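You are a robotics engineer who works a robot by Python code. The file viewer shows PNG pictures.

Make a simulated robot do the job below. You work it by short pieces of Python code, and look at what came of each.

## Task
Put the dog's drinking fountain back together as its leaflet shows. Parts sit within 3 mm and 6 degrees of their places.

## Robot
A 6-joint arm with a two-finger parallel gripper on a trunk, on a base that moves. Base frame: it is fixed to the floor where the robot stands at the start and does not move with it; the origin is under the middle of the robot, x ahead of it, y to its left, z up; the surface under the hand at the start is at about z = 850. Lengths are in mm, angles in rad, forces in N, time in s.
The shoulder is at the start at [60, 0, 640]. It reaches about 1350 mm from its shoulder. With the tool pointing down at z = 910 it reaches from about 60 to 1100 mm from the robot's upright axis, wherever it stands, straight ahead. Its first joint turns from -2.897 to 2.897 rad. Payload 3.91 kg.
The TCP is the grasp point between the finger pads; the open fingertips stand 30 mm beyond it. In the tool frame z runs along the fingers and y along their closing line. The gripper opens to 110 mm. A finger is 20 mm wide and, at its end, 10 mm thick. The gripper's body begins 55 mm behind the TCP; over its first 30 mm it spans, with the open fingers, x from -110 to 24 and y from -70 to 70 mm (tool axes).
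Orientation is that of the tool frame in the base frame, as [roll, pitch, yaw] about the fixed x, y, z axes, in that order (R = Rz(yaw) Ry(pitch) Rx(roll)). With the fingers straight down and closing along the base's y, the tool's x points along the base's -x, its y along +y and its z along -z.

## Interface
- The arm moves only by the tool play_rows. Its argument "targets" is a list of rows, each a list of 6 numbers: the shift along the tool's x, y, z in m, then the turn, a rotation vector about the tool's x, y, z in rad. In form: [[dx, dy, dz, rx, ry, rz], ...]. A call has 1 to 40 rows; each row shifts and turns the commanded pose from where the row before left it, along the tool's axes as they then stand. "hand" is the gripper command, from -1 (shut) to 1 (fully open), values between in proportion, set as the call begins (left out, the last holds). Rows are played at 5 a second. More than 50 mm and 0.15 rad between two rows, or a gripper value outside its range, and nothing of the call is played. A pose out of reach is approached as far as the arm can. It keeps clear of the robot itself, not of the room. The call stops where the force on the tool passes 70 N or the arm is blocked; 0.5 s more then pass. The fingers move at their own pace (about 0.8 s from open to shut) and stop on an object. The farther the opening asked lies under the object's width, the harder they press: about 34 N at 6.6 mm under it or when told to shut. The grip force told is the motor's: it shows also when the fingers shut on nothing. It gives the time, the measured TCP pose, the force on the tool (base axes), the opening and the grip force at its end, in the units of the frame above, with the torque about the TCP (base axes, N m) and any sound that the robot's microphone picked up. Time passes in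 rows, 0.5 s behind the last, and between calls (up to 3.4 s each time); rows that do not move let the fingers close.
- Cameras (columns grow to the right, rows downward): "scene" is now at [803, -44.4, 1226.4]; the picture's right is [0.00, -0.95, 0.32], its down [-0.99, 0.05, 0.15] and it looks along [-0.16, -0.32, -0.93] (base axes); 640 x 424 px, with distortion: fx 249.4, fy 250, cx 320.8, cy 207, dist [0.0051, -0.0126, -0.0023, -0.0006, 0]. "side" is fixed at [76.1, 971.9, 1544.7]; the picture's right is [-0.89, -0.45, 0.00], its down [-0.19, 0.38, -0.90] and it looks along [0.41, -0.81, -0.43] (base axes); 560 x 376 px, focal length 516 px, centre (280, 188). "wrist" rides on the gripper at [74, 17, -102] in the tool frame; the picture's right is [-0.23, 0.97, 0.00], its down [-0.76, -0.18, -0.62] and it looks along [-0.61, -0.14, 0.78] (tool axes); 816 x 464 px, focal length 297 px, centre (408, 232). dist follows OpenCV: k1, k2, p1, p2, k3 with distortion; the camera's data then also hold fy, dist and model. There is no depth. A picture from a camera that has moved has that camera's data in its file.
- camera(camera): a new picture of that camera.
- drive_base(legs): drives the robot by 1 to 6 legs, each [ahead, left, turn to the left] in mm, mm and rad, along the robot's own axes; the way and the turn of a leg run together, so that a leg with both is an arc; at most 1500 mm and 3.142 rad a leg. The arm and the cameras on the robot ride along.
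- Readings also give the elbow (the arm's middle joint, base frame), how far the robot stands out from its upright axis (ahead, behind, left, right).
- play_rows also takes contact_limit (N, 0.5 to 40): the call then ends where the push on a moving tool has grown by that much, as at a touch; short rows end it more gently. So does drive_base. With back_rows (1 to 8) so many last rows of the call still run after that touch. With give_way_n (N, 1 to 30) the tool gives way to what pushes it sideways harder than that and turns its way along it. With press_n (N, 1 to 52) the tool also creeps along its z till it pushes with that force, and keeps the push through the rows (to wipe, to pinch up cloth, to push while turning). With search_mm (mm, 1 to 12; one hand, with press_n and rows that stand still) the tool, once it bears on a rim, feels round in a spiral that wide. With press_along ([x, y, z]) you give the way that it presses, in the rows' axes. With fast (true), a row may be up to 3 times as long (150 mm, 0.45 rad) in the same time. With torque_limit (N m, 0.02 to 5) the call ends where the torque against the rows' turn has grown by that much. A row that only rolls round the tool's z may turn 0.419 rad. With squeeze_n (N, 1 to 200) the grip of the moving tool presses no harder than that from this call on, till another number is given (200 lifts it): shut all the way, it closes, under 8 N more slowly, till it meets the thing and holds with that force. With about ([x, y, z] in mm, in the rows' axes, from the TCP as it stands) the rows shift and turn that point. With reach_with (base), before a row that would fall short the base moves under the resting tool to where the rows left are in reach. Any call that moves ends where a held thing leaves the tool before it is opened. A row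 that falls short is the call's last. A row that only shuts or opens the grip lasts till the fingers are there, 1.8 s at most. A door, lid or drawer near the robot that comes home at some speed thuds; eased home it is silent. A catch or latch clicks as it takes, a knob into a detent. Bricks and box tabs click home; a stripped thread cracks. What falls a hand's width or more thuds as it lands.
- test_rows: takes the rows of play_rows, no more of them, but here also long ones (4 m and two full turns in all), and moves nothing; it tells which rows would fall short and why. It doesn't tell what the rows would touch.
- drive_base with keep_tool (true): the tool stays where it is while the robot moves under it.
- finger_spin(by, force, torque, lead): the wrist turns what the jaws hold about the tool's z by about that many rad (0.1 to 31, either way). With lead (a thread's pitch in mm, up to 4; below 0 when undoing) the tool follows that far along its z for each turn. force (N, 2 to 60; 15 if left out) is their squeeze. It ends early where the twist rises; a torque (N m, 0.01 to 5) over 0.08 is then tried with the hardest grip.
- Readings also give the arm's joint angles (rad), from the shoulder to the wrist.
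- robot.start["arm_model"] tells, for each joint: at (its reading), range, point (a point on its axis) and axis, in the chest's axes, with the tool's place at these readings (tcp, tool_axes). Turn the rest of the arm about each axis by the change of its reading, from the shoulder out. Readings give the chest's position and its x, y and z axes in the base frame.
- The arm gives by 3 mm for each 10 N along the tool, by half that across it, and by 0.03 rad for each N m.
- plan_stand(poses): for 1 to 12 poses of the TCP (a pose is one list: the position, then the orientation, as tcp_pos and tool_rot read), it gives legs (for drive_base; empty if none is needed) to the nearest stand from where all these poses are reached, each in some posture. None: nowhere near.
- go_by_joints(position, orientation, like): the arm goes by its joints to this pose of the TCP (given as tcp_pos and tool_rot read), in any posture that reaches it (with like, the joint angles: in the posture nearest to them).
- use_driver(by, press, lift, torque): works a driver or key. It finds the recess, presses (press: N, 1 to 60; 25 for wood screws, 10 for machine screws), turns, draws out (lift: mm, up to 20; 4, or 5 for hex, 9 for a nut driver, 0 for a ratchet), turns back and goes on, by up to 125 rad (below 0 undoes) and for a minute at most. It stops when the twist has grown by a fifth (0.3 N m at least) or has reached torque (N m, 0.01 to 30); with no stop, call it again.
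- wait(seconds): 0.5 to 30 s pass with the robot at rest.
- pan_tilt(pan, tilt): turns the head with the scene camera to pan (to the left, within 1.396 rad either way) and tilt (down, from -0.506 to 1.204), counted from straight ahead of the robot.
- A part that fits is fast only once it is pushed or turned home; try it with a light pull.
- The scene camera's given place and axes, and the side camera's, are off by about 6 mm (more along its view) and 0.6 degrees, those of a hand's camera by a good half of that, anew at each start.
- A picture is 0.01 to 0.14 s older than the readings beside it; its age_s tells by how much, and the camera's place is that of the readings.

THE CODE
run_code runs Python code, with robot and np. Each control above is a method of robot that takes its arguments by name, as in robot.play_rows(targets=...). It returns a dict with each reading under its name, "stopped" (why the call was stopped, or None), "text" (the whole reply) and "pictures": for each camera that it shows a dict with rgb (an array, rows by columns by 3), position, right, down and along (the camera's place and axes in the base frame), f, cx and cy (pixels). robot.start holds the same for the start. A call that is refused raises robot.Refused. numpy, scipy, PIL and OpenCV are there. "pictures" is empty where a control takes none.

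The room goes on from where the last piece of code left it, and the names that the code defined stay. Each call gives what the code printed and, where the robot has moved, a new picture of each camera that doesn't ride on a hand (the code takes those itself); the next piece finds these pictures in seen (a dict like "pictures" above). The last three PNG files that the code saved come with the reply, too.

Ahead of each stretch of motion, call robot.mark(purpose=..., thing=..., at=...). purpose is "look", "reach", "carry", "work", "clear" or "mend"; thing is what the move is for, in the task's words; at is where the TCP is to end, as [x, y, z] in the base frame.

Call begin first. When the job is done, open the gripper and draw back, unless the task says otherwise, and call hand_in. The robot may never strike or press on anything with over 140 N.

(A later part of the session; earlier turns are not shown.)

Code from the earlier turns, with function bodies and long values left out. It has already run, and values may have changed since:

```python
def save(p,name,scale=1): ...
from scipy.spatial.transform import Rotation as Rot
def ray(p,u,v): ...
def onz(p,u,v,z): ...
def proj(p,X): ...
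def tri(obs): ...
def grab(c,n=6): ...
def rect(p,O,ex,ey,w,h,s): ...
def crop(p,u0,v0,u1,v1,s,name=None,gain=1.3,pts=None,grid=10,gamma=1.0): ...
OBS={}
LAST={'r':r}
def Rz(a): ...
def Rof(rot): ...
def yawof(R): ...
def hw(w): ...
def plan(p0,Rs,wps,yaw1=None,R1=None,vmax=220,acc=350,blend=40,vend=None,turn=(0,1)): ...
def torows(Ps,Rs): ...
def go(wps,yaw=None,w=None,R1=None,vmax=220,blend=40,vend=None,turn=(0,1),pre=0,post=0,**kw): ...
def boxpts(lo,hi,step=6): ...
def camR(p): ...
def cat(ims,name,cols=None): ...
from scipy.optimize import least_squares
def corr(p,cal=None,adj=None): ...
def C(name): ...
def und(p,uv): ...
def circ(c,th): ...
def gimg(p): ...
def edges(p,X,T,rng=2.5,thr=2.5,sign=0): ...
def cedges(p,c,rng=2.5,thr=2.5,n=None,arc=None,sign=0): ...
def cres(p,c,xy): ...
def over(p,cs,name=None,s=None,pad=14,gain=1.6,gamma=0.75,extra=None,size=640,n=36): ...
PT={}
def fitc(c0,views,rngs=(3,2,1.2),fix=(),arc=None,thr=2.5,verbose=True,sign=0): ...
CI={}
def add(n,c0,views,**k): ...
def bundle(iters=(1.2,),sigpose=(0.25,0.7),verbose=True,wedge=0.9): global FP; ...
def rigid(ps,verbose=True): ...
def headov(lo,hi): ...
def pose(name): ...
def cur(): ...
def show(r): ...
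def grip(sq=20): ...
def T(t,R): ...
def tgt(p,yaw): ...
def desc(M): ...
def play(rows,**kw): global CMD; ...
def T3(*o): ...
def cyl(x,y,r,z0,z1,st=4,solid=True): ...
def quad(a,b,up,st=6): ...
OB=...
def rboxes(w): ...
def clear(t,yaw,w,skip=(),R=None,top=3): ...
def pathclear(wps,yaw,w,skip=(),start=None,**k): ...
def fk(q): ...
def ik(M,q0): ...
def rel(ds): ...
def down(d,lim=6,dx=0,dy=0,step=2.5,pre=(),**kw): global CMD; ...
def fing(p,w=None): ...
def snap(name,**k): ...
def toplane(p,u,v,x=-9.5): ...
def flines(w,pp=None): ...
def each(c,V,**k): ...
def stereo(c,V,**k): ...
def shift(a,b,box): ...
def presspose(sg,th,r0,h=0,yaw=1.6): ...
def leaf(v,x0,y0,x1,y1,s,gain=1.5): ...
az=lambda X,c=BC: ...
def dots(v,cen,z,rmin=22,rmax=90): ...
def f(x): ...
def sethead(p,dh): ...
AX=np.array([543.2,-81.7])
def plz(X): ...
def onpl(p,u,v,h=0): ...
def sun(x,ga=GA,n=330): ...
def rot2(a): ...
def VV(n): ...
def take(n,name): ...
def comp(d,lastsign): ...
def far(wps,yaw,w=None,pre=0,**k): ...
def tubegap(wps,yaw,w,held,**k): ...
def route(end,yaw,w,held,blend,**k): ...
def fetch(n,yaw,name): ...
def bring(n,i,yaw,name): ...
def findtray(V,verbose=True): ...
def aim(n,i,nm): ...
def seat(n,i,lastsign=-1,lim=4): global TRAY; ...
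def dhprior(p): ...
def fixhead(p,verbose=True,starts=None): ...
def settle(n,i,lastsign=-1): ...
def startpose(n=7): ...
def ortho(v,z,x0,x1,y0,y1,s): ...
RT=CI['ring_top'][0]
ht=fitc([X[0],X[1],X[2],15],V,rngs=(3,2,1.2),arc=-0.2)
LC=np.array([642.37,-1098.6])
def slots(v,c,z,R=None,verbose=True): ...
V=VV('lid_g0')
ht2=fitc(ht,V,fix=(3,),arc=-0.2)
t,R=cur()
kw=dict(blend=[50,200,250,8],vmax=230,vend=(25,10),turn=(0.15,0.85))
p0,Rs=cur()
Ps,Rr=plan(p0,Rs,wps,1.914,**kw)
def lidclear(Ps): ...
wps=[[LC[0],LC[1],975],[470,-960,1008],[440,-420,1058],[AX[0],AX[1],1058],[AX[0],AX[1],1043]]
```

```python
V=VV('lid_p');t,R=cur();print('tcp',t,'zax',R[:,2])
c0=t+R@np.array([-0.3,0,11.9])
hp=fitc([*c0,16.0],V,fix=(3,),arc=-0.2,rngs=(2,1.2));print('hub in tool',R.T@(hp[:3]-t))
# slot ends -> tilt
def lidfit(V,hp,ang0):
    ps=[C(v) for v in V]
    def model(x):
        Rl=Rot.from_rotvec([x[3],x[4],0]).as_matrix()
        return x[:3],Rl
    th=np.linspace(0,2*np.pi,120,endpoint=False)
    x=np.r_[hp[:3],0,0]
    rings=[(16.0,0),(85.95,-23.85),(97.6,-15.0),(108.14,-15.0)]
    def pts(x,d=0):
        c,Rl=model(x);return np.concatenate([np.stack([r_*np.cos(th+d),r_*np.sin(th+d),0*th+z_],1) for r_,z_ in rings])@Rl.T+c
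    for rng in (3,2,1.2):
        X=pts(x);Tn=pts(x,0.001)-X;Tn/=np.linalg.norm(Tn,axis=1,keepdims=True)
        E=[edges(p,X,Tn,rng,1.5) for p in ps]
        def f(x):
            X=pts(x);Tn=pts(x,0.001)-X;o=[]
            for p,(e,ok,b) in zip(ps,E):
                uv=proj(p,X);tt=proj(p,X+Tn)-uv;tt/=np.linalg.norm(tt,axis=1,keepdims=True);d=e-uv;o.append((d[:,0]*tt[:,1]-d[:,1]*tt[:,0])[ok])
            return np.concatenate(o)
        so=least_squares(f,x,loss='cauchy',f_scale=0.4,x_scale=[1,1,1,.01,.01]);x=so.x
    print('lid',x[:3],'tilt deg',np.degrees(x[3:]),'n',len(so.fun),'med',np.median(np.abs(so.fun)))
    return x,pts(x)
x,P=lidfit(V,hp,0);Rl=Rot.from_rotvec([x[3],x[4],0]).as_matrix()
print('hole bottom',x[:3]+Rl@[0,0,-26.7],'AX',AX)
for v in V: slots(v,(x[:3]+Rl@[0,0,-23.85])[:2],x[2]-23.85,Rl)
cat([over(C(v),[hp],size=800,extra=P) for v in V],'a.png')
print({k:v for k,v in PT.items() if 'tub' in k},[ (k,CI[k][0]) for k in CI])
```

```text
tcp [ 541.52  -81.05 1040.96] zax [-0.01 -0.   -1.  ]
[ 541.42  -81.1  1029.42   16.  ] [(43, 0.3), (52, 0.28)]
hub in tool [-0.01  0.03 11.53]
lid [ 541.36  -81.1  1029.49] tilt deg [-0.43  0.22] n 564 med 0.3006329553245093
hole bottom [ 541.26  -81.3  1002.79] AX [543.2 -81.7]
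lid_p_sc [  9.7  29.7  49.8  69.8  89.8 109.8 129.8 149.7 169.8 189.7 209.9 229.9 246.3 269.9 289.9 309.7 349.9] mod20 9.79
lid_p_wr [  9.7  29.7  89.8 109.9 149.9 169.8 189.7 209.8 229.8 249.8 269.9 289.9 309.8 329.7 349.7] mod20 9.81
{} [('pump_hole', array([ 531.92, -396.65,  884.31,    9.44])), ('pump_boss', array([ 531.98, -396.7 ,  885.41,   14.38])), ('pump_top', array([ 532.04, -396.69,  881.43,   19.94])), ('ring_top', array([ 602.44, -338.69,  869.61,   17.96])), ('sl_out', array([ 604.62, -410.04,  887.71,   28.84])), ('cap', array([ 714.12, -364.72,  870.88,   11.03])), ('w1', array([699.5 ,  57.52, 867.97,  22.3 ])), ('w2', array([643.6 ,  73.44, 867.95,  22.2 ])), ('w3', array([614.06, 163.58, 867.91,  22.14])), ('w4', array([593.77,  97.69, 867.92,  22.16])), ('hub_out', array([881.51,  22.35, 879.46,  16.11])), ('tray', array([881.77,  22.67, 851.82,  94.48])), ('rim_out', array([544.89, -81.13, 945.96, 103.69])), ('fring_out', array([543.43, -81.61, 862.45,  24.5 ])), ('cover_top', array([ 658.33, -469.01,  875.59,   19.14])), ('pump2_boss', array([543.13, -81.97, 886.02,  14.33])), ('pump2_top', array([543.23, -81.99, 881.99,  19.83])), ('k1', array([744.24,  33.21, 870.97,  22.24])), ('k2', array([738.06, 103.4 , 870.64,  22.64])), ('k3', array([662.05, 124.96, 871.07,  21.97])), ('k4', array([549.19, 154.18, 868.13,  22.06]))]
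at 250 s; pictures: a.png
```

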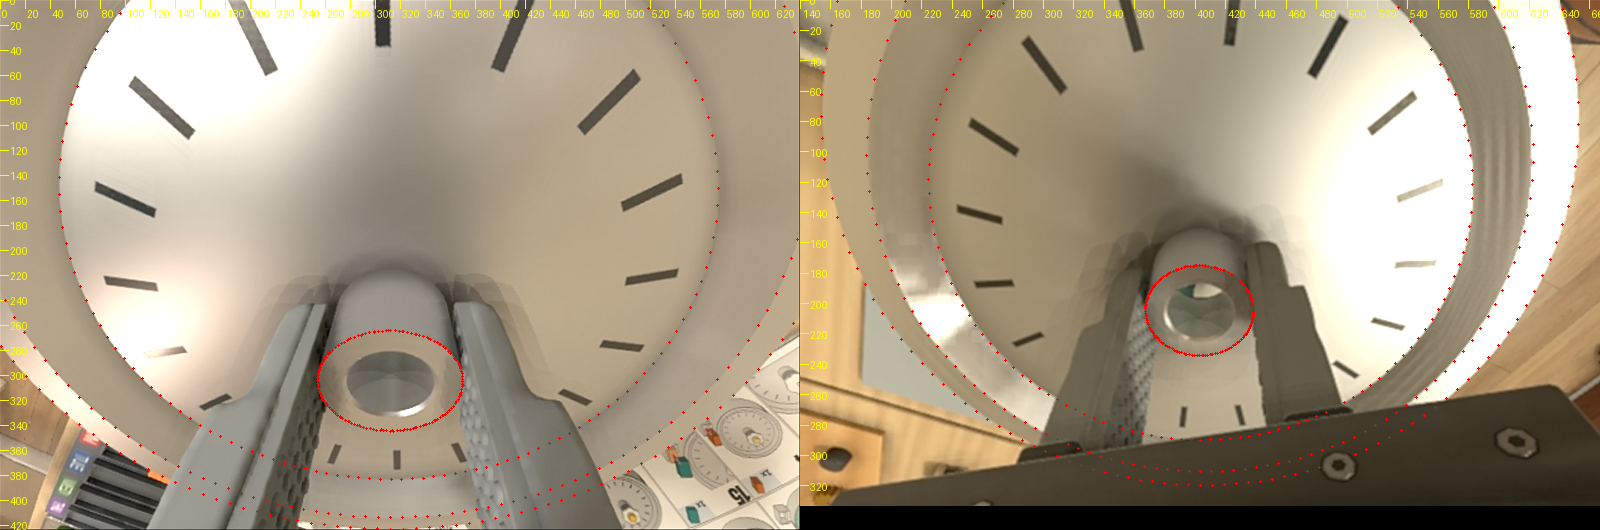

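```python
t,R=cur();wv=R.T@np.radians([0.4,-0.2,0])
rows=rel([[0.9,-0.35,-1.5],[0.8,-0.3,-2]]+[[0,0,-2.2]]*4+[[0,0,-3.6]]*6)
for i in (0,1): rows[i][3:]=list(map(float,wv/2))
r=play(rows,contact_limit=3)
o=snap('lid_p2');V=VV('lid_p2');t,R=cur();print(t)
c0=t+R@np.array([0,0,11.55]);hp=fitc([*c0,16.0],V,fix=(3,),arc=-0.2,rngs=(2,1.2));print('hub in tool',R.T@(hp[:3]-t))
cat([over(C(v),[hp,[AX[0],AX[1],995,6.1]],size=700) for v in V],'a.png')
```

```text
t 253.0 tcp [544.2, -82.5, 1006.3] yaw 1.913 zax [-0.0008, -0.0024] F [1.0, -1.0, -2.7] M [-0.01, 0.01, 0.0] w 31.2 gf 29.3 stopped None
   read-cmd [ 0.6 -0.9  1.8 -2.6 -4.1 -5. ]
   pose spread [[0.7, -0.9, 0.1], [-0.3, 0.2, 0.1], [-0.4, 0.7, -0.2]]
[ 543.5   -81.63 1006.18]
[543.5  -81.7  994.68  16.  ] [(44, 0.37), (47, 0.23)]
hub in tool [ 0.02  0.01 11.51]
at 253 s; pictures: scene, side, a.png
```

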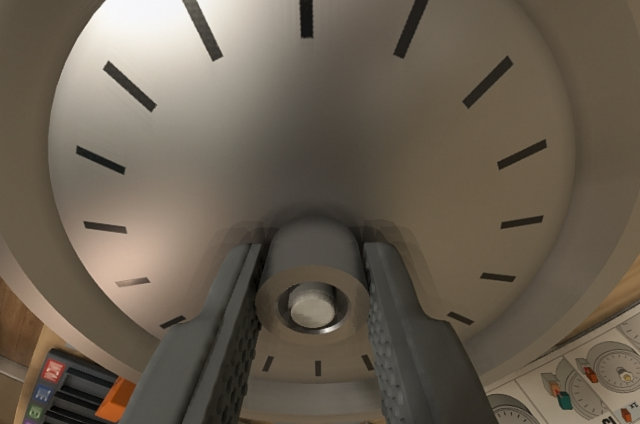

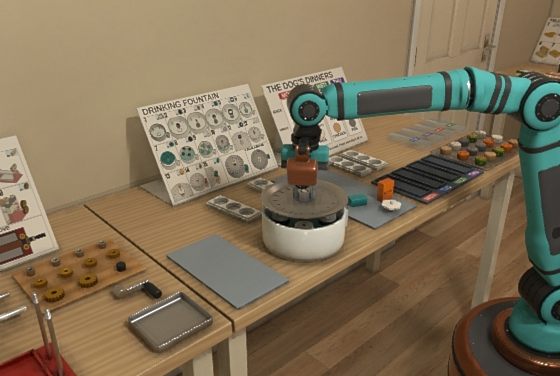

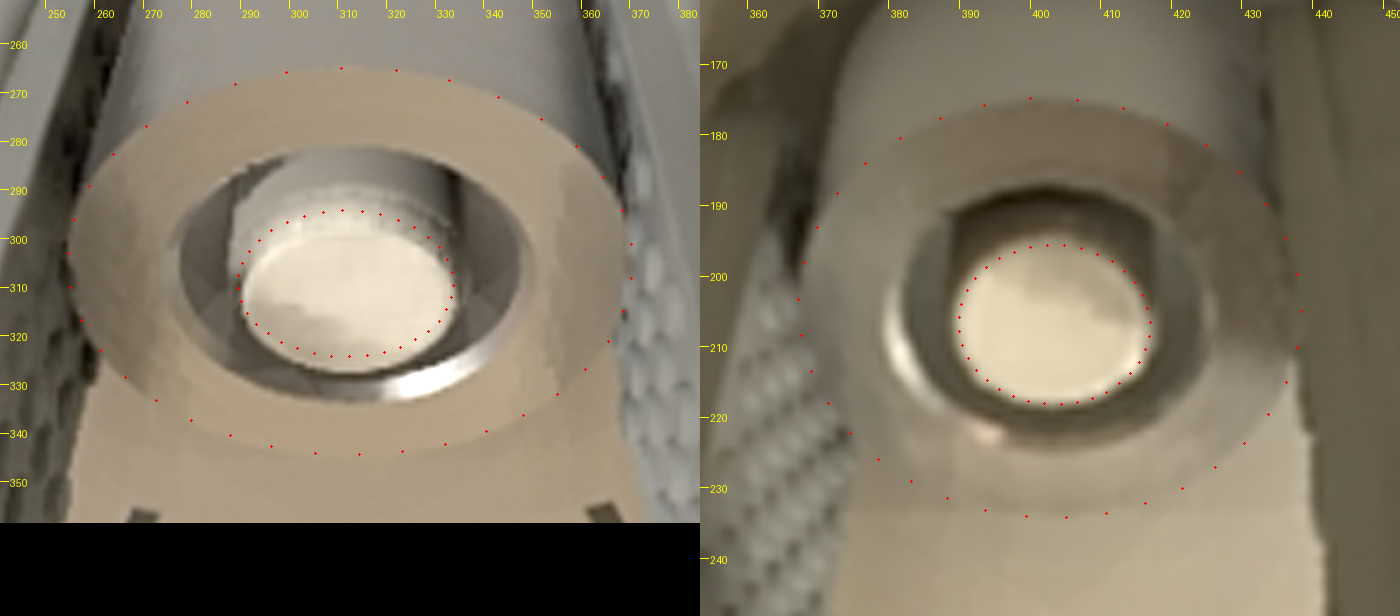

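```python
tt=fitc([543.4,-82.0,995.6,6.1],V,rngs=(2,1.2),fix=(3,),arc=-0.3)
hb=fitc([*hp[:3],10.2],V,rngs=(2,1.2),fix=())
x,P=lidfit(V,hp,0)
print('tube-hub',tt[:3]-hp[:3],tt[:3]-hb[:3],tt[:3]-x[:3])
cat([over(C(v),[hb,tt],size=700) for v in V],'a.png')
```

```text
[543.48 -82.09 995.67   6.1 ] [(50, 0.18), (35, 0.3)]
[543.68 -81.42 994.67  10.25] [(42, 0.41), (58, 0.2)]
lid [543.4  -81.68 994.73] tilt deg [-0.36 -0.13] n 560 med 0.30467389847567916
tube-hub [-0.02 -0.4   0.99] [-0.2  -0.67  0.99] [ 0.08 -0.41  0.94]
at 253 s; pictures: a.png
```

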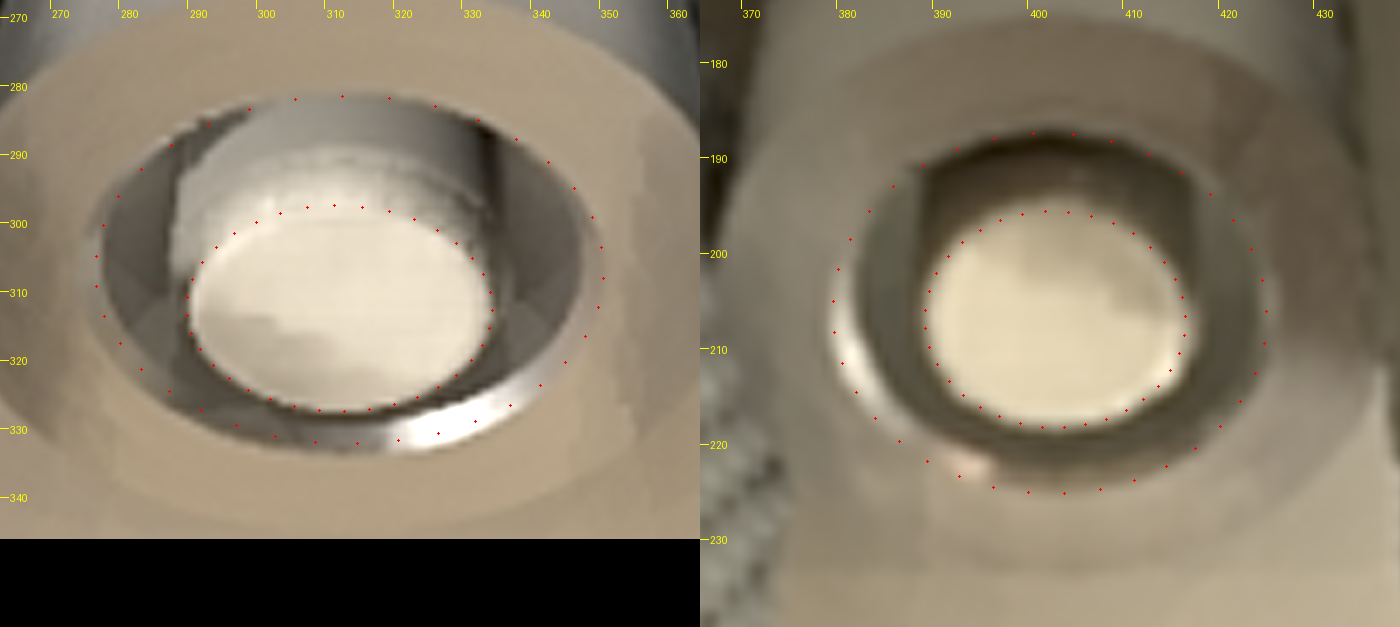

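```python
r=down(35,3.5,dx=0,dy=-0.3,step=2.7)
o=snap('lid_p3',cams=('scene','wrist','side'));V=VV('lid_p3');t,R=cur();print(t)
c0=t+R@np.array([0,0,11.55]);hp=fitc([*c0,16.0],V,fix=(3,),arc=-0.2,rngs=(2,1.2));print('hub in tool',R.T@(hp[:3]-t))
x,P=lidfit(V,hp,0)
cat([over(C(v),[hp,[AX[0],AX[1],995.6,6.1]],size=700) for v in V],'a.png')
over(C('lid_p3_si'),[[AX[0],AX[1],948,108],[AX[0],AX[1],900,104]],'c.png',size=1000,pad=30)
```

```text
t 256.4 tcp [543.8, -83.4, 973.7] yaw 1.916 zax [0.0009, -0.0007] F [0.0, 0.8, -0.5] M [0.13, -0.14, 0.0] w 31.2 gf 30.2 stopped stopped in row 13: the force on the tool changed by as much as was asked; the commanded pose now lies on the row's line, as far along as the tool got
    stopped in row 13: the force on the tool changed by as much as was asked; the commanded pose now lies on the row's line, as far along as the tool got
   read-cmd [ 0.1 -1.7  4.2 -0.9 -2.4 -2. ]
   pose spread [[0.8, -0.5, 0.3], [0.5, 0.3, 0.1], [-1.3, 0.3, -0.4]]
[543.04 -82.85 973.39]
[542.99 -82.99 961.87  16.  ] [(48, 0.2), (36, 0.28)]
hub in tool [ 0.08  0.08 11.53]
lid [542.94 -82.89 961.95] tilt deg [ 0.03 -0.05] n 516 med 0.3155275207746483
at 256 s; pictures: scene, side, a.png, c.png
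```

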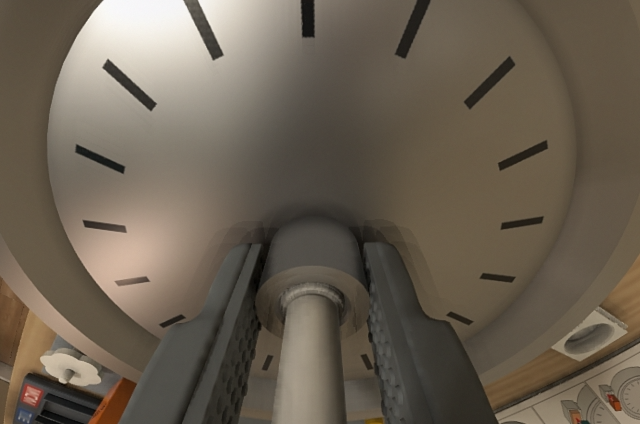

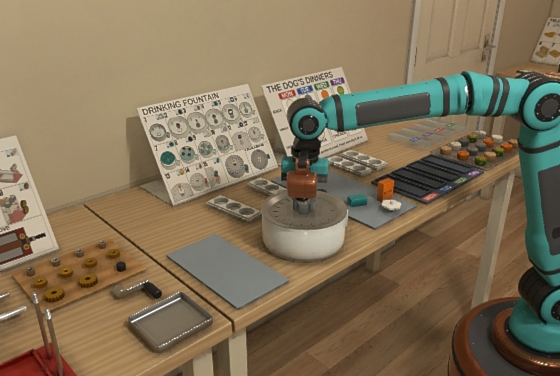

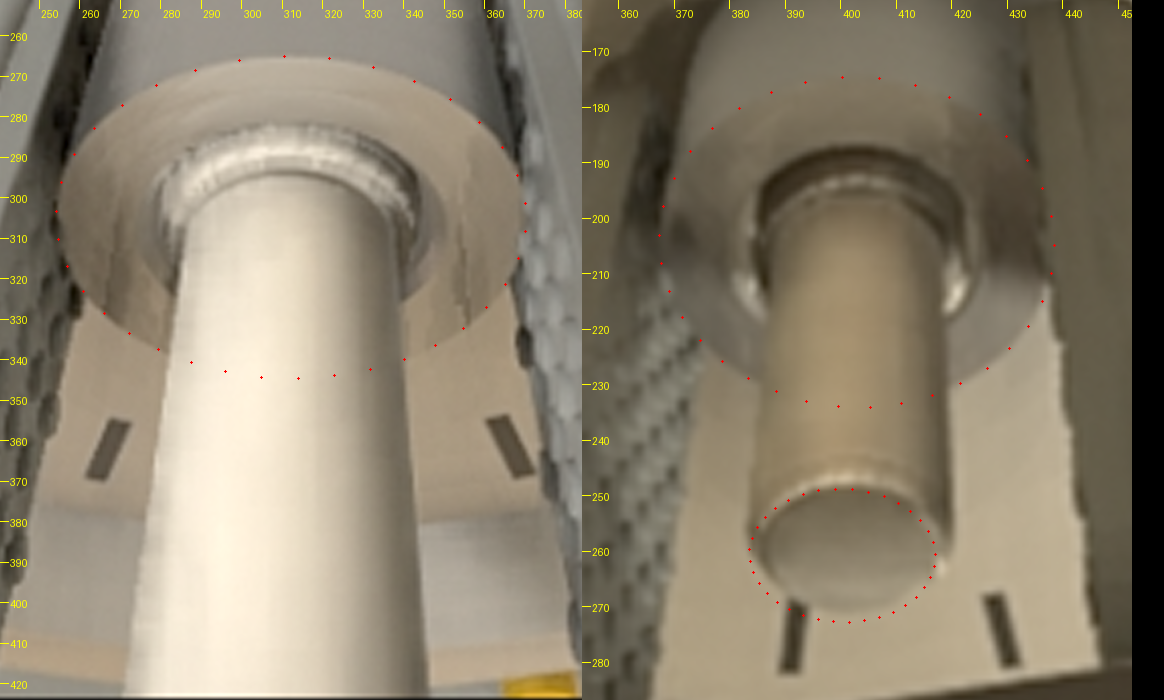

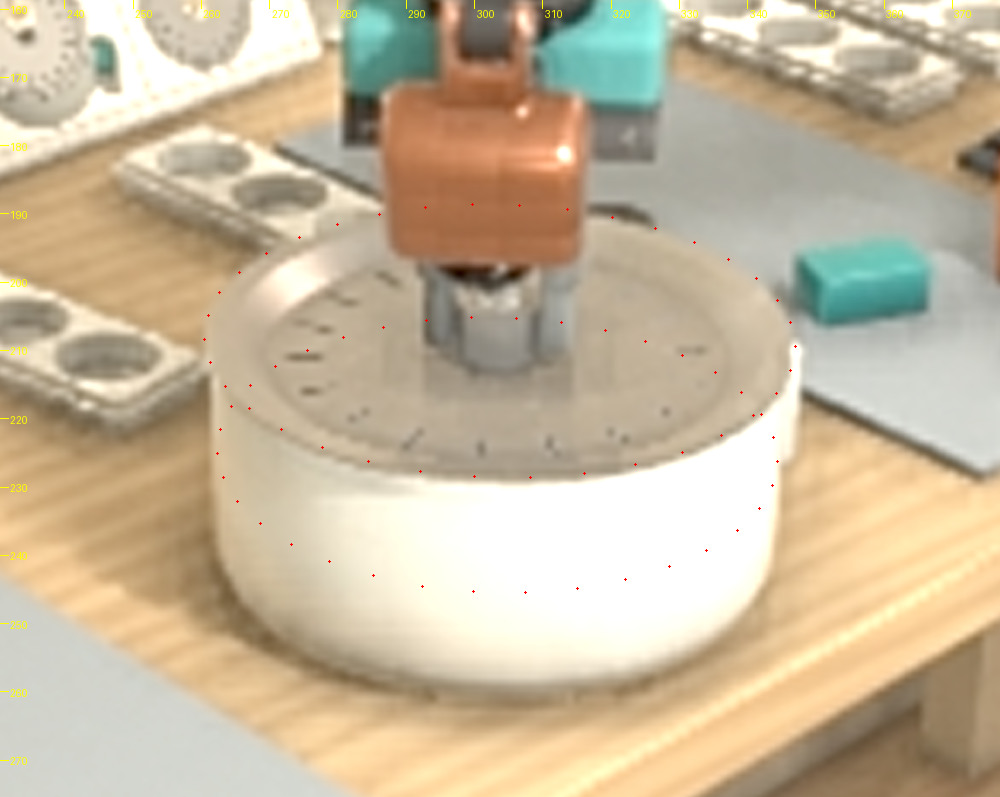

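```python
robot.mark(purpose='work',thing='lid',at=[543,-82.5,972])
r=down(6,12,step=1.5)
```

```text
t 258.0 tcp [542.8, -81.7, 974.4] yaw 1.916 zax [0.0016, -0.0026] F [-0.4, -0.3, -1.1] M [-0.02, -0.11, -0.02] w 31.2 gf 29.4 stopped stopped in row 4: the force on the tool changed by as much as was asked; the commanded pose now lies on the row's line, as far along as the tool got
    stopped in row 4: the force on the tool changed by as much as was asked; the commanded pose now lies on the row's line, as far along as the tool got
   read-cmd [-0.9  0.   7.2 -0.2 -4.3 -2. ]
at 258 s; pictures: scene, side
```

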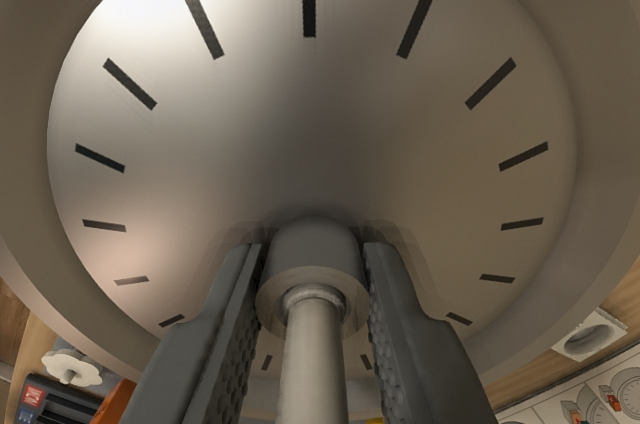

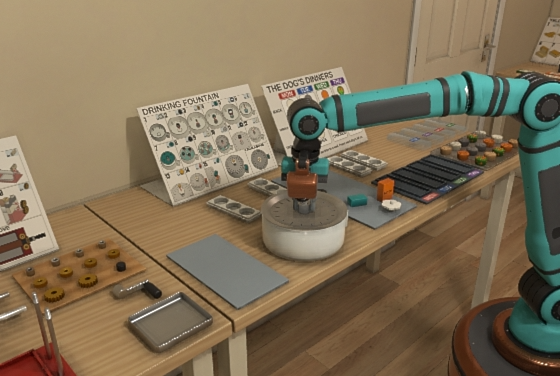

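```python
print({k:(np.round(v.min(0)).tolist(),np.round(v.max(0)).tolist()) for k,v in OB.items()})
for k in ['on0','on1','on2','on3']: OB.pop(k)
OB['lid']=np.concatenate([cyl(AX[0],AX[1],108.2,945,947.2),cyl(AX[0],AX[1],16,940,962)])
for yaw in np.arange(0.3,2.8,0.3): print(round(yaw,2),clear(np.array([602.4,-338.7,890]),yaw,52,skip=('ring',)))
print(LAST['r']['text'])
```

```text
{'card1': ([820.0, -531.0, 855.0], [1101.0, -87.0, 1124.0]), 'card2': ([630.0, -923.0, 858.0], [905.0, -479.0, 1127.0]), 'cap': ([703.0, -376.0, 856.0], [725.0, -354.0, 871.0]), 'ring': ([585.0, -357.0, 856.0], [621.0, -321.0, 870.0]), 'bat': ([401.0, -418.0, 856.0], [443.0, -376.0, 920.0]), 'bcov': ([459.0, -358.0, 856.0], [511.0, -306.0, 880.0]), 'flower': ([360.0, -365.0, 856.0], [412.0, -313.0, 892.0]), 'bowl': ([440.0, -185.0, 853.0], [648.0, 22.0, 946.0]), 'tubeasm': ([527.0, -98.0, 905.0], [559.0, -66.0, 996.0]), 'on0': ([496.0, -51.0, 909.0], [541.0, -6.0, 931.0]), 'on1': ([573.0, -80.0, 909.0], [618.0, -36.0, 931.0]), 'on2': ([544.0, -157.0, 909.0], [588.0, -113.0, 931.0]), 'on3': ([467.0, -127.0, 909.0], [512.0, -83.0, 932.0])}
0.3 [(60.2, 'cap', 'head'), (73.3, 'bcov', 'f1u'), (74.3, 'bcov', 'f1')]
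0.6 [(60.5, 'bcov', 'f1u'), (64.1, 'bcov', 'f1'), (67.9, 'cap', 'f2u')]
0.9 [(50.5, 'bcov', 'f1u'), (56.7, 'bcov', 'f1'), (60.6, 'cap', 'f2u')]
1.2 [(45.7, 'bcov', 'f1u'), (53.4, 'bcov', 'f1'), (59.5, 'cap', 'f2u')]
1.5 [(46.8, 'bcov', 'f1u'), (49.4, 'lid', 'head'), (53.7, 'bowl', 'head')]
1.8 [(45.6, 'bcov', 'f1u'), (52.1, 'lid', 'head'), (53.4, 'bcov', 'f1')]
2.1 [(49.5, 'lid', 'head'), (49.9, 'bcov', 'f1u'), (53.9, 'bowl', 'head')]
2.4 [(51.4, 'bcov', 'head'), (59.5, 'bcov', 'f1u'), (60.0, 'lid', 'head')]
2.7 [(46.6, 'bcov', 'head'), (72.1, 'bcov', 'f1u'), (73.3, 'bcov', 'f1')]
time: 258.0
tcp_pos: [542.8, -81.7, 974.4]
tool_rot: [-3.141, -0.003, -1.226]
ft_force: [-0.4, -0.3, -1.1]
moment: [-0.02, -0.11, -0.02]
gripper_width: 31.2
gripper_force: 29.4
joint angles: [-0.565, 0.211, 0.0, 1.496, -0.003, 1.433, -1.358]
elbow: [71.8, -374.2, 1208.0]
joints allow a turn about the tool's z of: [4.363, -1.571]
robot x, y, heading: [-131.6, -460.3, -0.01]
stands out: [731.0, 305.0, 503.0, 305.0]
chest position: [-69.7, -461.2, 638.3]
chest axes: [[0.9999, -0.0101, -0.0036], [0.0101, 0.9999, -0.0017], [0.0036, 0.0017, 1.0]]
head pan, tilt: [-0.002, 0.497]
stopped in row 4: the force on the tool changed by as much as was asked; the commanded pose now lies on the row's line, as far along as the tool got
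at 258 s; pictures: none, as the robot has not moved
```

```python
t,R=cur()
wps=[[AX[0],AX[1]-0.3,1050],[602.4,-338.7,1040],[602.4,-338.7,892.5]]
kw=dict(blend=[18,90],vmax=220,vend=(25,10),turn=(0.25,0.8))
pathclear(wps,1.6,52,skip=('ring','tubeasm'),**kw)
p0,Rs=cur();Ps,Rr=plan(p0,Rs,wps,1.6,**kw);print(np.round(Ps))
pathclear(wps,1.6,52,skip=('ring','lid','bowl'),**kw)
```

```text
path clearance [((1.6, 'lid', 'f1'), 0), ((6.0, 'lid', 'f1'), 0), ((10.1, 'lid', 'f2'), 1)] rows 15
[[ 543.  -82.  974.]
 [ 543.  -82.  983.]
 [ 543.  -82. 1006.]
 [ 544.  -84. 1042.]
 [ 553. -124. 1048.]
 [ 563. -166. 1047.]
 [ 572. -208. 1045.]
 [ 582. -251. 1043.]
 [ 592. -292. 1035.]
 [ 599. -325. 1008.]
 [ 602. -338.  969.]
 [ 602. -339.  935.]
 [ 602. -339.  912.]
 [ 602. -339.  902.]
 [ 602. -339.  897.]
 [ 602. -339.  892.]]
path clearance [((16.7, 'tubeasm', 'f2'), 0), ((16.7, 'tubeasm', 'f2'), 0), ((16.8, 'tubeasm', 'f2'), 1)] rows 15
at 258 s; pictures: none, as the robot has not moved
```

```python
robot.mark(purpose='reach',thing='ring',at=[602.4,-338.7,892])
r=go(wps,yaw=1.6,w=52,pre=3,**kw)
o=snap('ring_g0',cams=('scene','wrist','side'));V=VV('ring_g0');t,R=cur()
rt=fitc(RT,V,fix=(3,),arc=-0.2);print('ring in tool',R.T@(rt[:3]-t),t)
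rh=fitc([*rt[:3],7.6],V)
cat([over(C(v),[rt,rh],size=700,pad=40) for v in V],'a.png');save(OBS['ring_g0_wr'],'b.png',1.6)
```

```text
t 262.7 tcp [601.9, -338.8, 889.0] yaw 1.602 zax [0.0015, 0.004] F [-0.1, 0.2, -0.3] M [0.0, -0.01, 0.01] w 51.8 gf 0.1 stopped None
   read-cmd [-1.9 -0.6 -1.9  1.3 -0.3 -0.4]
   rows 18 miss [-0.5 -0.1 -3.5]
   pose spread [[0.0, -0.2, 0.1], [0.7, -0.2, 0.4], [-0.8, 0.5, -0.6]]
[ 601.47 -338.37  869.68   17.96] [(56, 0.11), (51, 0.15)]
ring in tool [-0.15  0.42 19.18] [ 601.87 -338.56  888.86]
[ 601.39 -338.39  868.69    7.34] [(61, 0.19), (35, 0.24)]
at 263 s; pictures: scene, side, a.png, b.png
```

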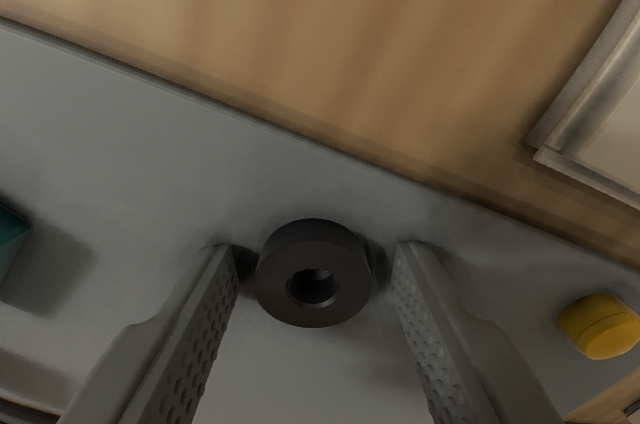

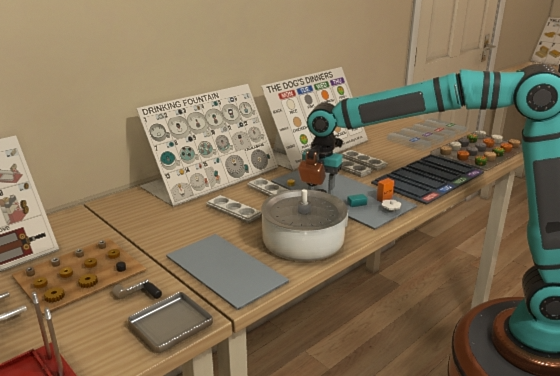

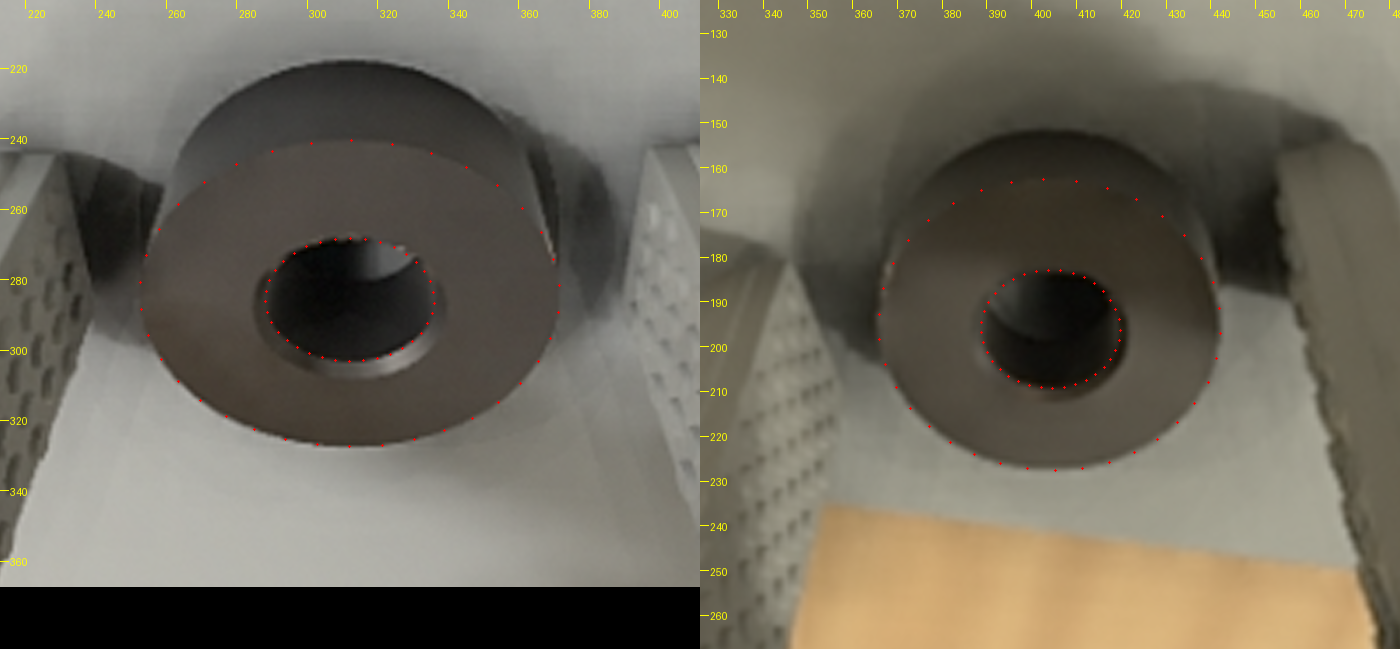

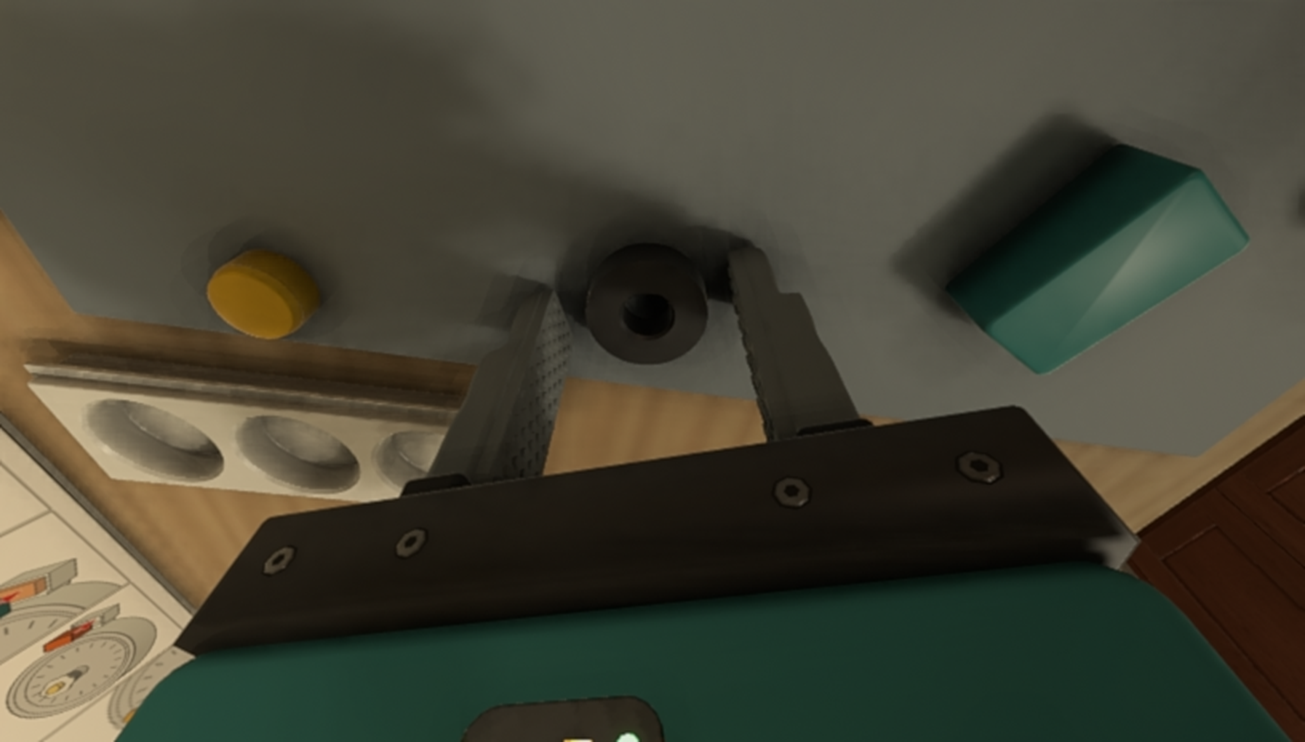

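```python
rb=fitc([*rt[:2],857,17.96],V,fix=(0,1,3),arc=0.5,rngs=(4,2,1.2));RH=rt[2]-rb[2];print('ring height',RH)
r=grip(12)
robot.mark(purpose='carry',thing='ring',at=[543.3,-82.1,996])
AX2=np.array([543.3,-82.1])
wps=[[602,-338.7,1052],[AX2[0],AX2[1],1068],[AX2[0],AX2[1],1052]]
kw=dict(blend=[100,10],vmax=220,vend=(25,10))
r=go(wps,yaw=1.6,**kw)
o=snap('ring_p',cams=('scene','wrist','side'));V=VV('ring_p');t,R=cur()
rt=fitc([*(t+R@[0,0,19.2]),17.96],V,fix=(3,),arc=-0.2);print('ring in tool',R.T@(rt[:3]-t),t)
cat([over(C(v),[rt,[*AX2,995.6,6.1],[*AX2,962,16]],size=800,pad=30) for v in V],'a.png');save(OBS['ring_p_wr'],'b.png',1.6)
```

```text
[ 601.47 -338.37  857.77   17.96] [(11, 0.16), (11, 0.27)]
ring height 11.90627737556622
t 264.5 tcp [602.3, -338.6, 888.5] yaw 1.600 zax [0.0004, 0.008] F [0.0, 0.3, -0.1] M [-0.01, -0.02, 0.01] w 35.7 gf 9.3 stopped None
    mean force: [-0.18, 0.07, 0.24]
   read-cmd [-1.5 -0.4 -2.4  0.2  3.7 -2.4]
t 267.7 tcp [543.7, -80.5, 1052.5] yaw 1.599 zax [-0.0046, -0.0001] F [0.2, 0.3, 0.2] M [-0.01, -0.01, 0.0] w 34.9 gf 9.8 stopped None
   read-cmd [-0.5  0.8 -1.  -4.5  3.6 -3.8]
   rows 14 miss [0.4 1.6 0.5]
   pose spread [[0.5, -0.6, 0.1], [0.3, -0.1, 0.2], [-0.8, 0.7, -0.3]]
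[ 542.96  -80.01 1034.     17.96] [(53, 0.23), (62, 0.43)]
ring in tool [ 0.08  0.13 18.41] [ 543.15  -79.9  1052.42]
at 268 s; pictures: scene, side, a.png, b.png
```

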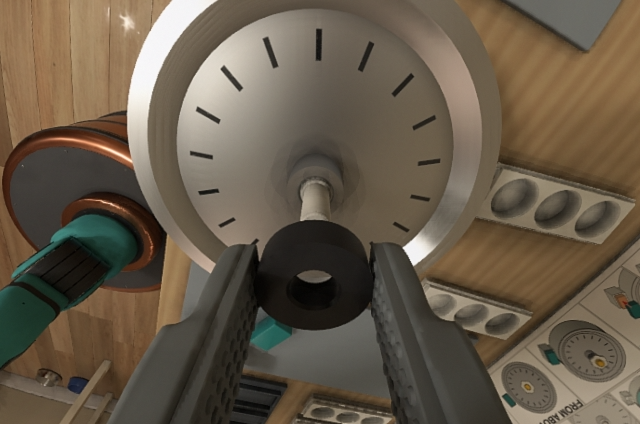

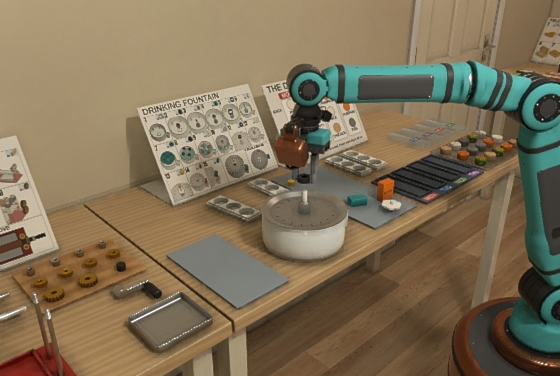

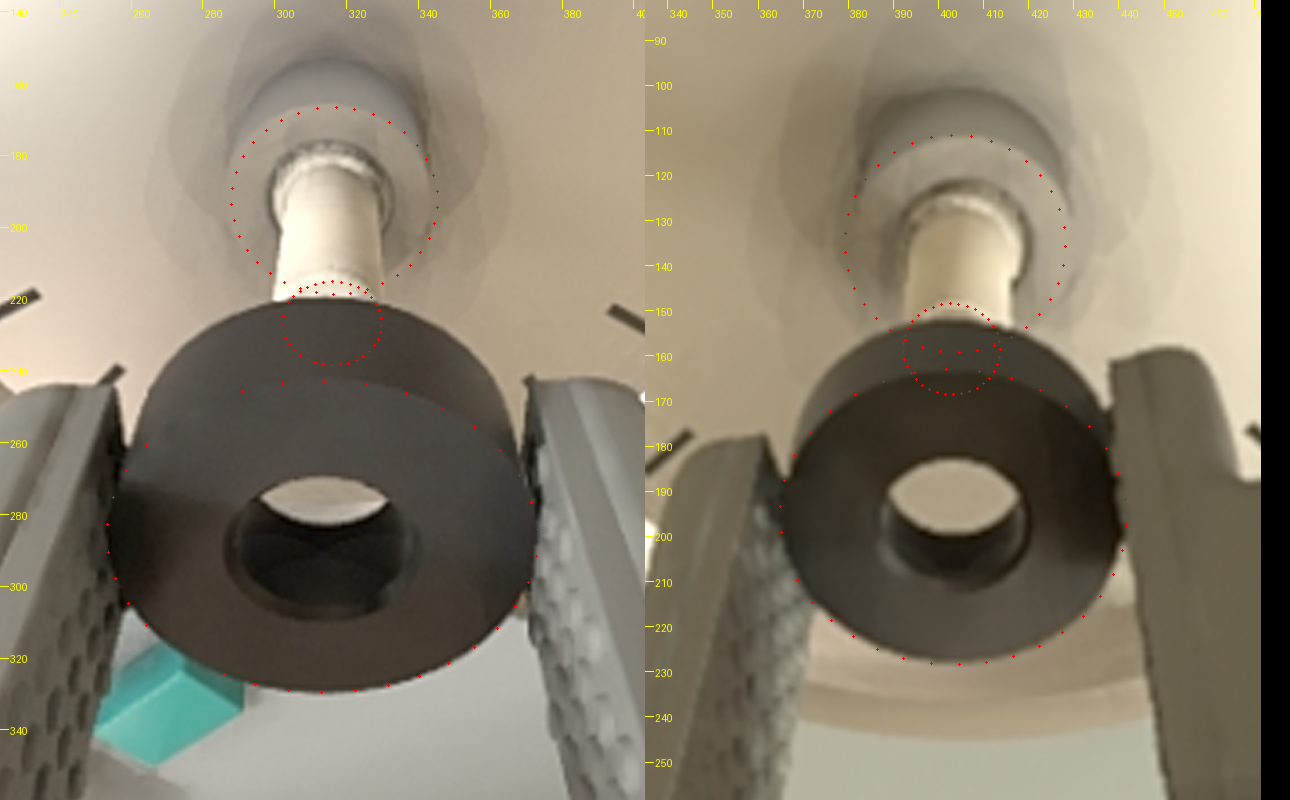

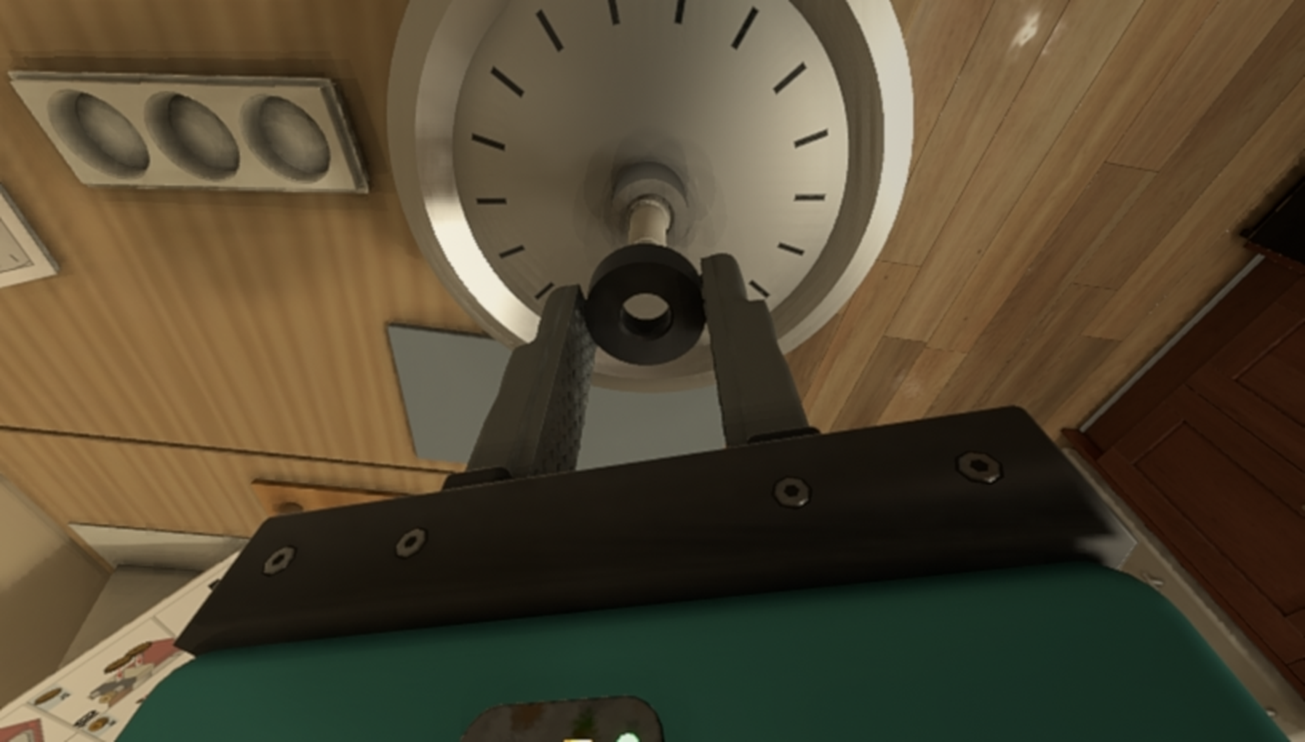

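```python
x,P=lidfit(V,np.array([543.0,-82.3,962,16]),0);LX=x.copy()
for v in V: slots(v,x[:2],x[2]-23.85)
hb=fitc([*x[:3],16],V,fix=(3,),arc=0.0,rngs=(2,1.2))
rb=fitc([*rt[:2],rt[2]-11.9,17.96],V,fix=(3,),arc=0.2,rngs=(2,1.2))
rt2=fitc(rt,V,fix=(3,),arc=-0.3,rngs=(2,1.2))
rh=fitc([*rt[:2],rt[2]-1,7.34],V,fix=(3,),rngs=(2,1.2))
def tubeaxis(V,c,zs,r_=7.0):
    """sideways offset of a vertical cylinder's outline in each view"""
    out=[]
    for v in V:
        p=C(v);d=np.array([c[0],c[1]])-np.array(p['position'][:2]);D=np.linalg.norm(d);d/=D;n=np.array([-d[1],d[0]]);res=[]
        for s in (1,-1):
            q=np.array(c[:2])+s*n*r_*np.sqrt(1-(r_/D)**2)-d*r_*r_/D
            X=np.array([[*q,z] for z in zs]);E,ok,b=edges(p,X,np.tile([0,0,1.],(len(zs),1)),2,1.5)
            uv=proj(p,X);du=proj(p,X+[*n,0])-uv;tt=proj(p,X+[0,0,1])-uv;nn=np.stack([tt[:,1],-tt[:,0]],1)
            res.append(np.median((((E-uv)*nn).sum(1)/(du*nn).sum(1))[ok]) if ok.any() else np.nan)
        print(v,'n',np.round(n,2),'edges',np.round(res,2),'centre',np.round(np.array(c[:2])+n*np.mean(res),2));out.append((n,np.mean(res)))
    return out
tubeaxis(V,x,np.linspace(978,993,12))
print('lid-ring',x[:2]-rt2[:2],x[:2]-rb[:2],x[:2]-rh[:2])
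cat([over(C(v),[rt2,rb,rh,hb,[*x[:2],995.6,6.1],[*x[:2],964,7]],size=800,pad=10) for v in V],'a.png')
```

```text
lid [542.13 -81.58 961.7 ] tilt deg [-0.03 -0.01] n 625 med 0.1978126737292418
ring_p_sc [  9.1  29.1  49.2  69.2  89.2 109.3 129.3 149.2 169.2 189.1 209.3 229.4 329.1 349.1] mod20 9.2
ring_p_wr [  9.2  29.  129.3 149.2 169.2 189.  209.1 229.2 249.2 269.1 289.3 309.2 329.2 349.3] mod20 9.18
[542.18 -81.62 961.56  16.  ] [(43, 0.13), (36, 0.11)]
[ 542.74  -79.89 1022.2    17.96] [(4, 0.09), (5, 0.14)]
[ 542.95  -80.08 1033.97   17.96] [(52, 0.23), (59, 0.42)]
[ 542.84  -80.11 1032.83    7.34] [(60, 0.48), (43, 0.28)]
ring_p_sc n [ 1.   -0.03] edges [0.65 0.6 ] centre [542.75 -81.6 ]
ring_p_wr n [-0.97  0.22] edges [-0.49 -0.76] centre [542.74 -81.72]
lid-ring [-0.82 -1.5 ] [-0.61 -1.69] [-0.71 -1.47]
at 268 s; pictures: a.png
```

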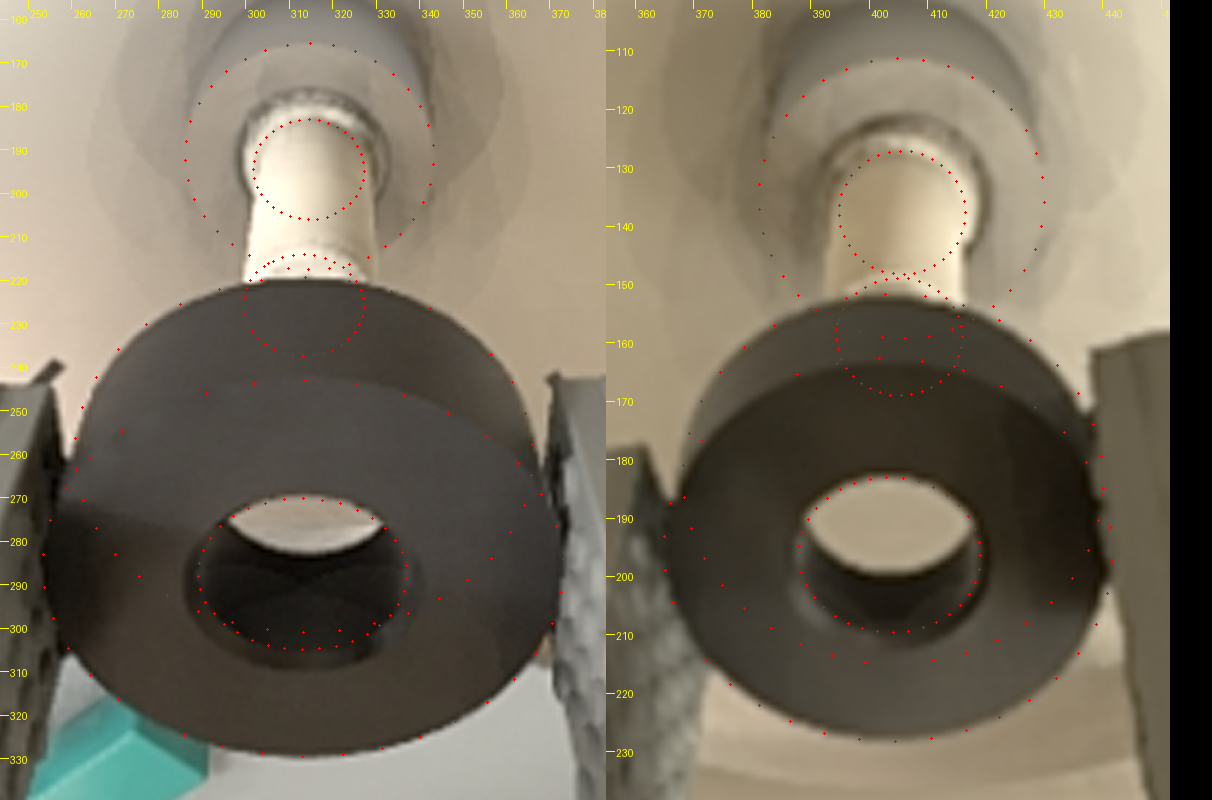

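```python
SH=np.array([-70.,-461.])
def comp(d,lastsign):
    t,_=cur();q=t[:2]-SH;tg=np.array([-q[1],q[0]]);tg/=np.linalg.norm(tg);dt=d@tg
    if np.sign(dt)!=lastsign: d=d-tg*np.sign(dt)*min(0.65,abs(dt)*0.6)
    return d
TO=np.array([0.6,-0.2])   # tube minus lid centre
d=comp(np.array([-0.1,-1.7]),1);print(d)
r=play(rel([[d[0]/2,d[1]/2,-4],[d[0]/2,d[1]/2,-7],[0,0,-6],[0,0,-4],[0,0,-2]]))
o=snap('ring_p2');V=VV('ring_p2');t,R=cur()
rt=fitc([*(t+R@[0,0,18.45]),17.96],V,fix=(3,),arc=-0.3,rngs=(2,1.2));print('ring in tool',R.T@(rt[:3]-t),t)
x,P=lidfit(V,np.r_[LX[:3],16],0);print('lid-ring',x[:2]-rt[:2],'tube-ring',x[:2]+TO-rt[:2],'gap',rt[2]-11.9-(x[2]+34))
cat([over(C(v),[rt,[*(x[:2]+TO),x[2]+34,6.1],[*x[:3],16]],size=800,pad=10) for v in V],'a.png')
```

```text
[-0.44 -1.15]
t 269.0 tcp [543.6, -82.2, 1030.2] yaw 1.599 zax [-0.0046, -0.0001] F [0.1, 0.8, 0.9] M [-0.03, 0.04, -0.02] w 34.9 gf 10.1 stopped None
   read-cmd [-0.2  0.3 -0.3 -4.5  3.6 -3.8]
   pose spread [[0.1, 0.0, 1.3], [0.8, -0.3, -0.1], [-0.9, 0.2, -1.1]]
[ 543.29  -82.31 1010.46   17.96] [(51, 0.25), (60, 0.39)]
ring in tool [ 0.05  0.13 18.46] [ 543.47  -82.25 1028.92]
lid [541.46 -81.3  961.76] tilt deg [-0.06 -0.05] n 594 med 0.20536691406389895
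lid-ring [-1.82  1.01] tube-ring [-1.22  0.81] gap 2.802447704338533
at 269 s; pictures: scene, side, a.png
```

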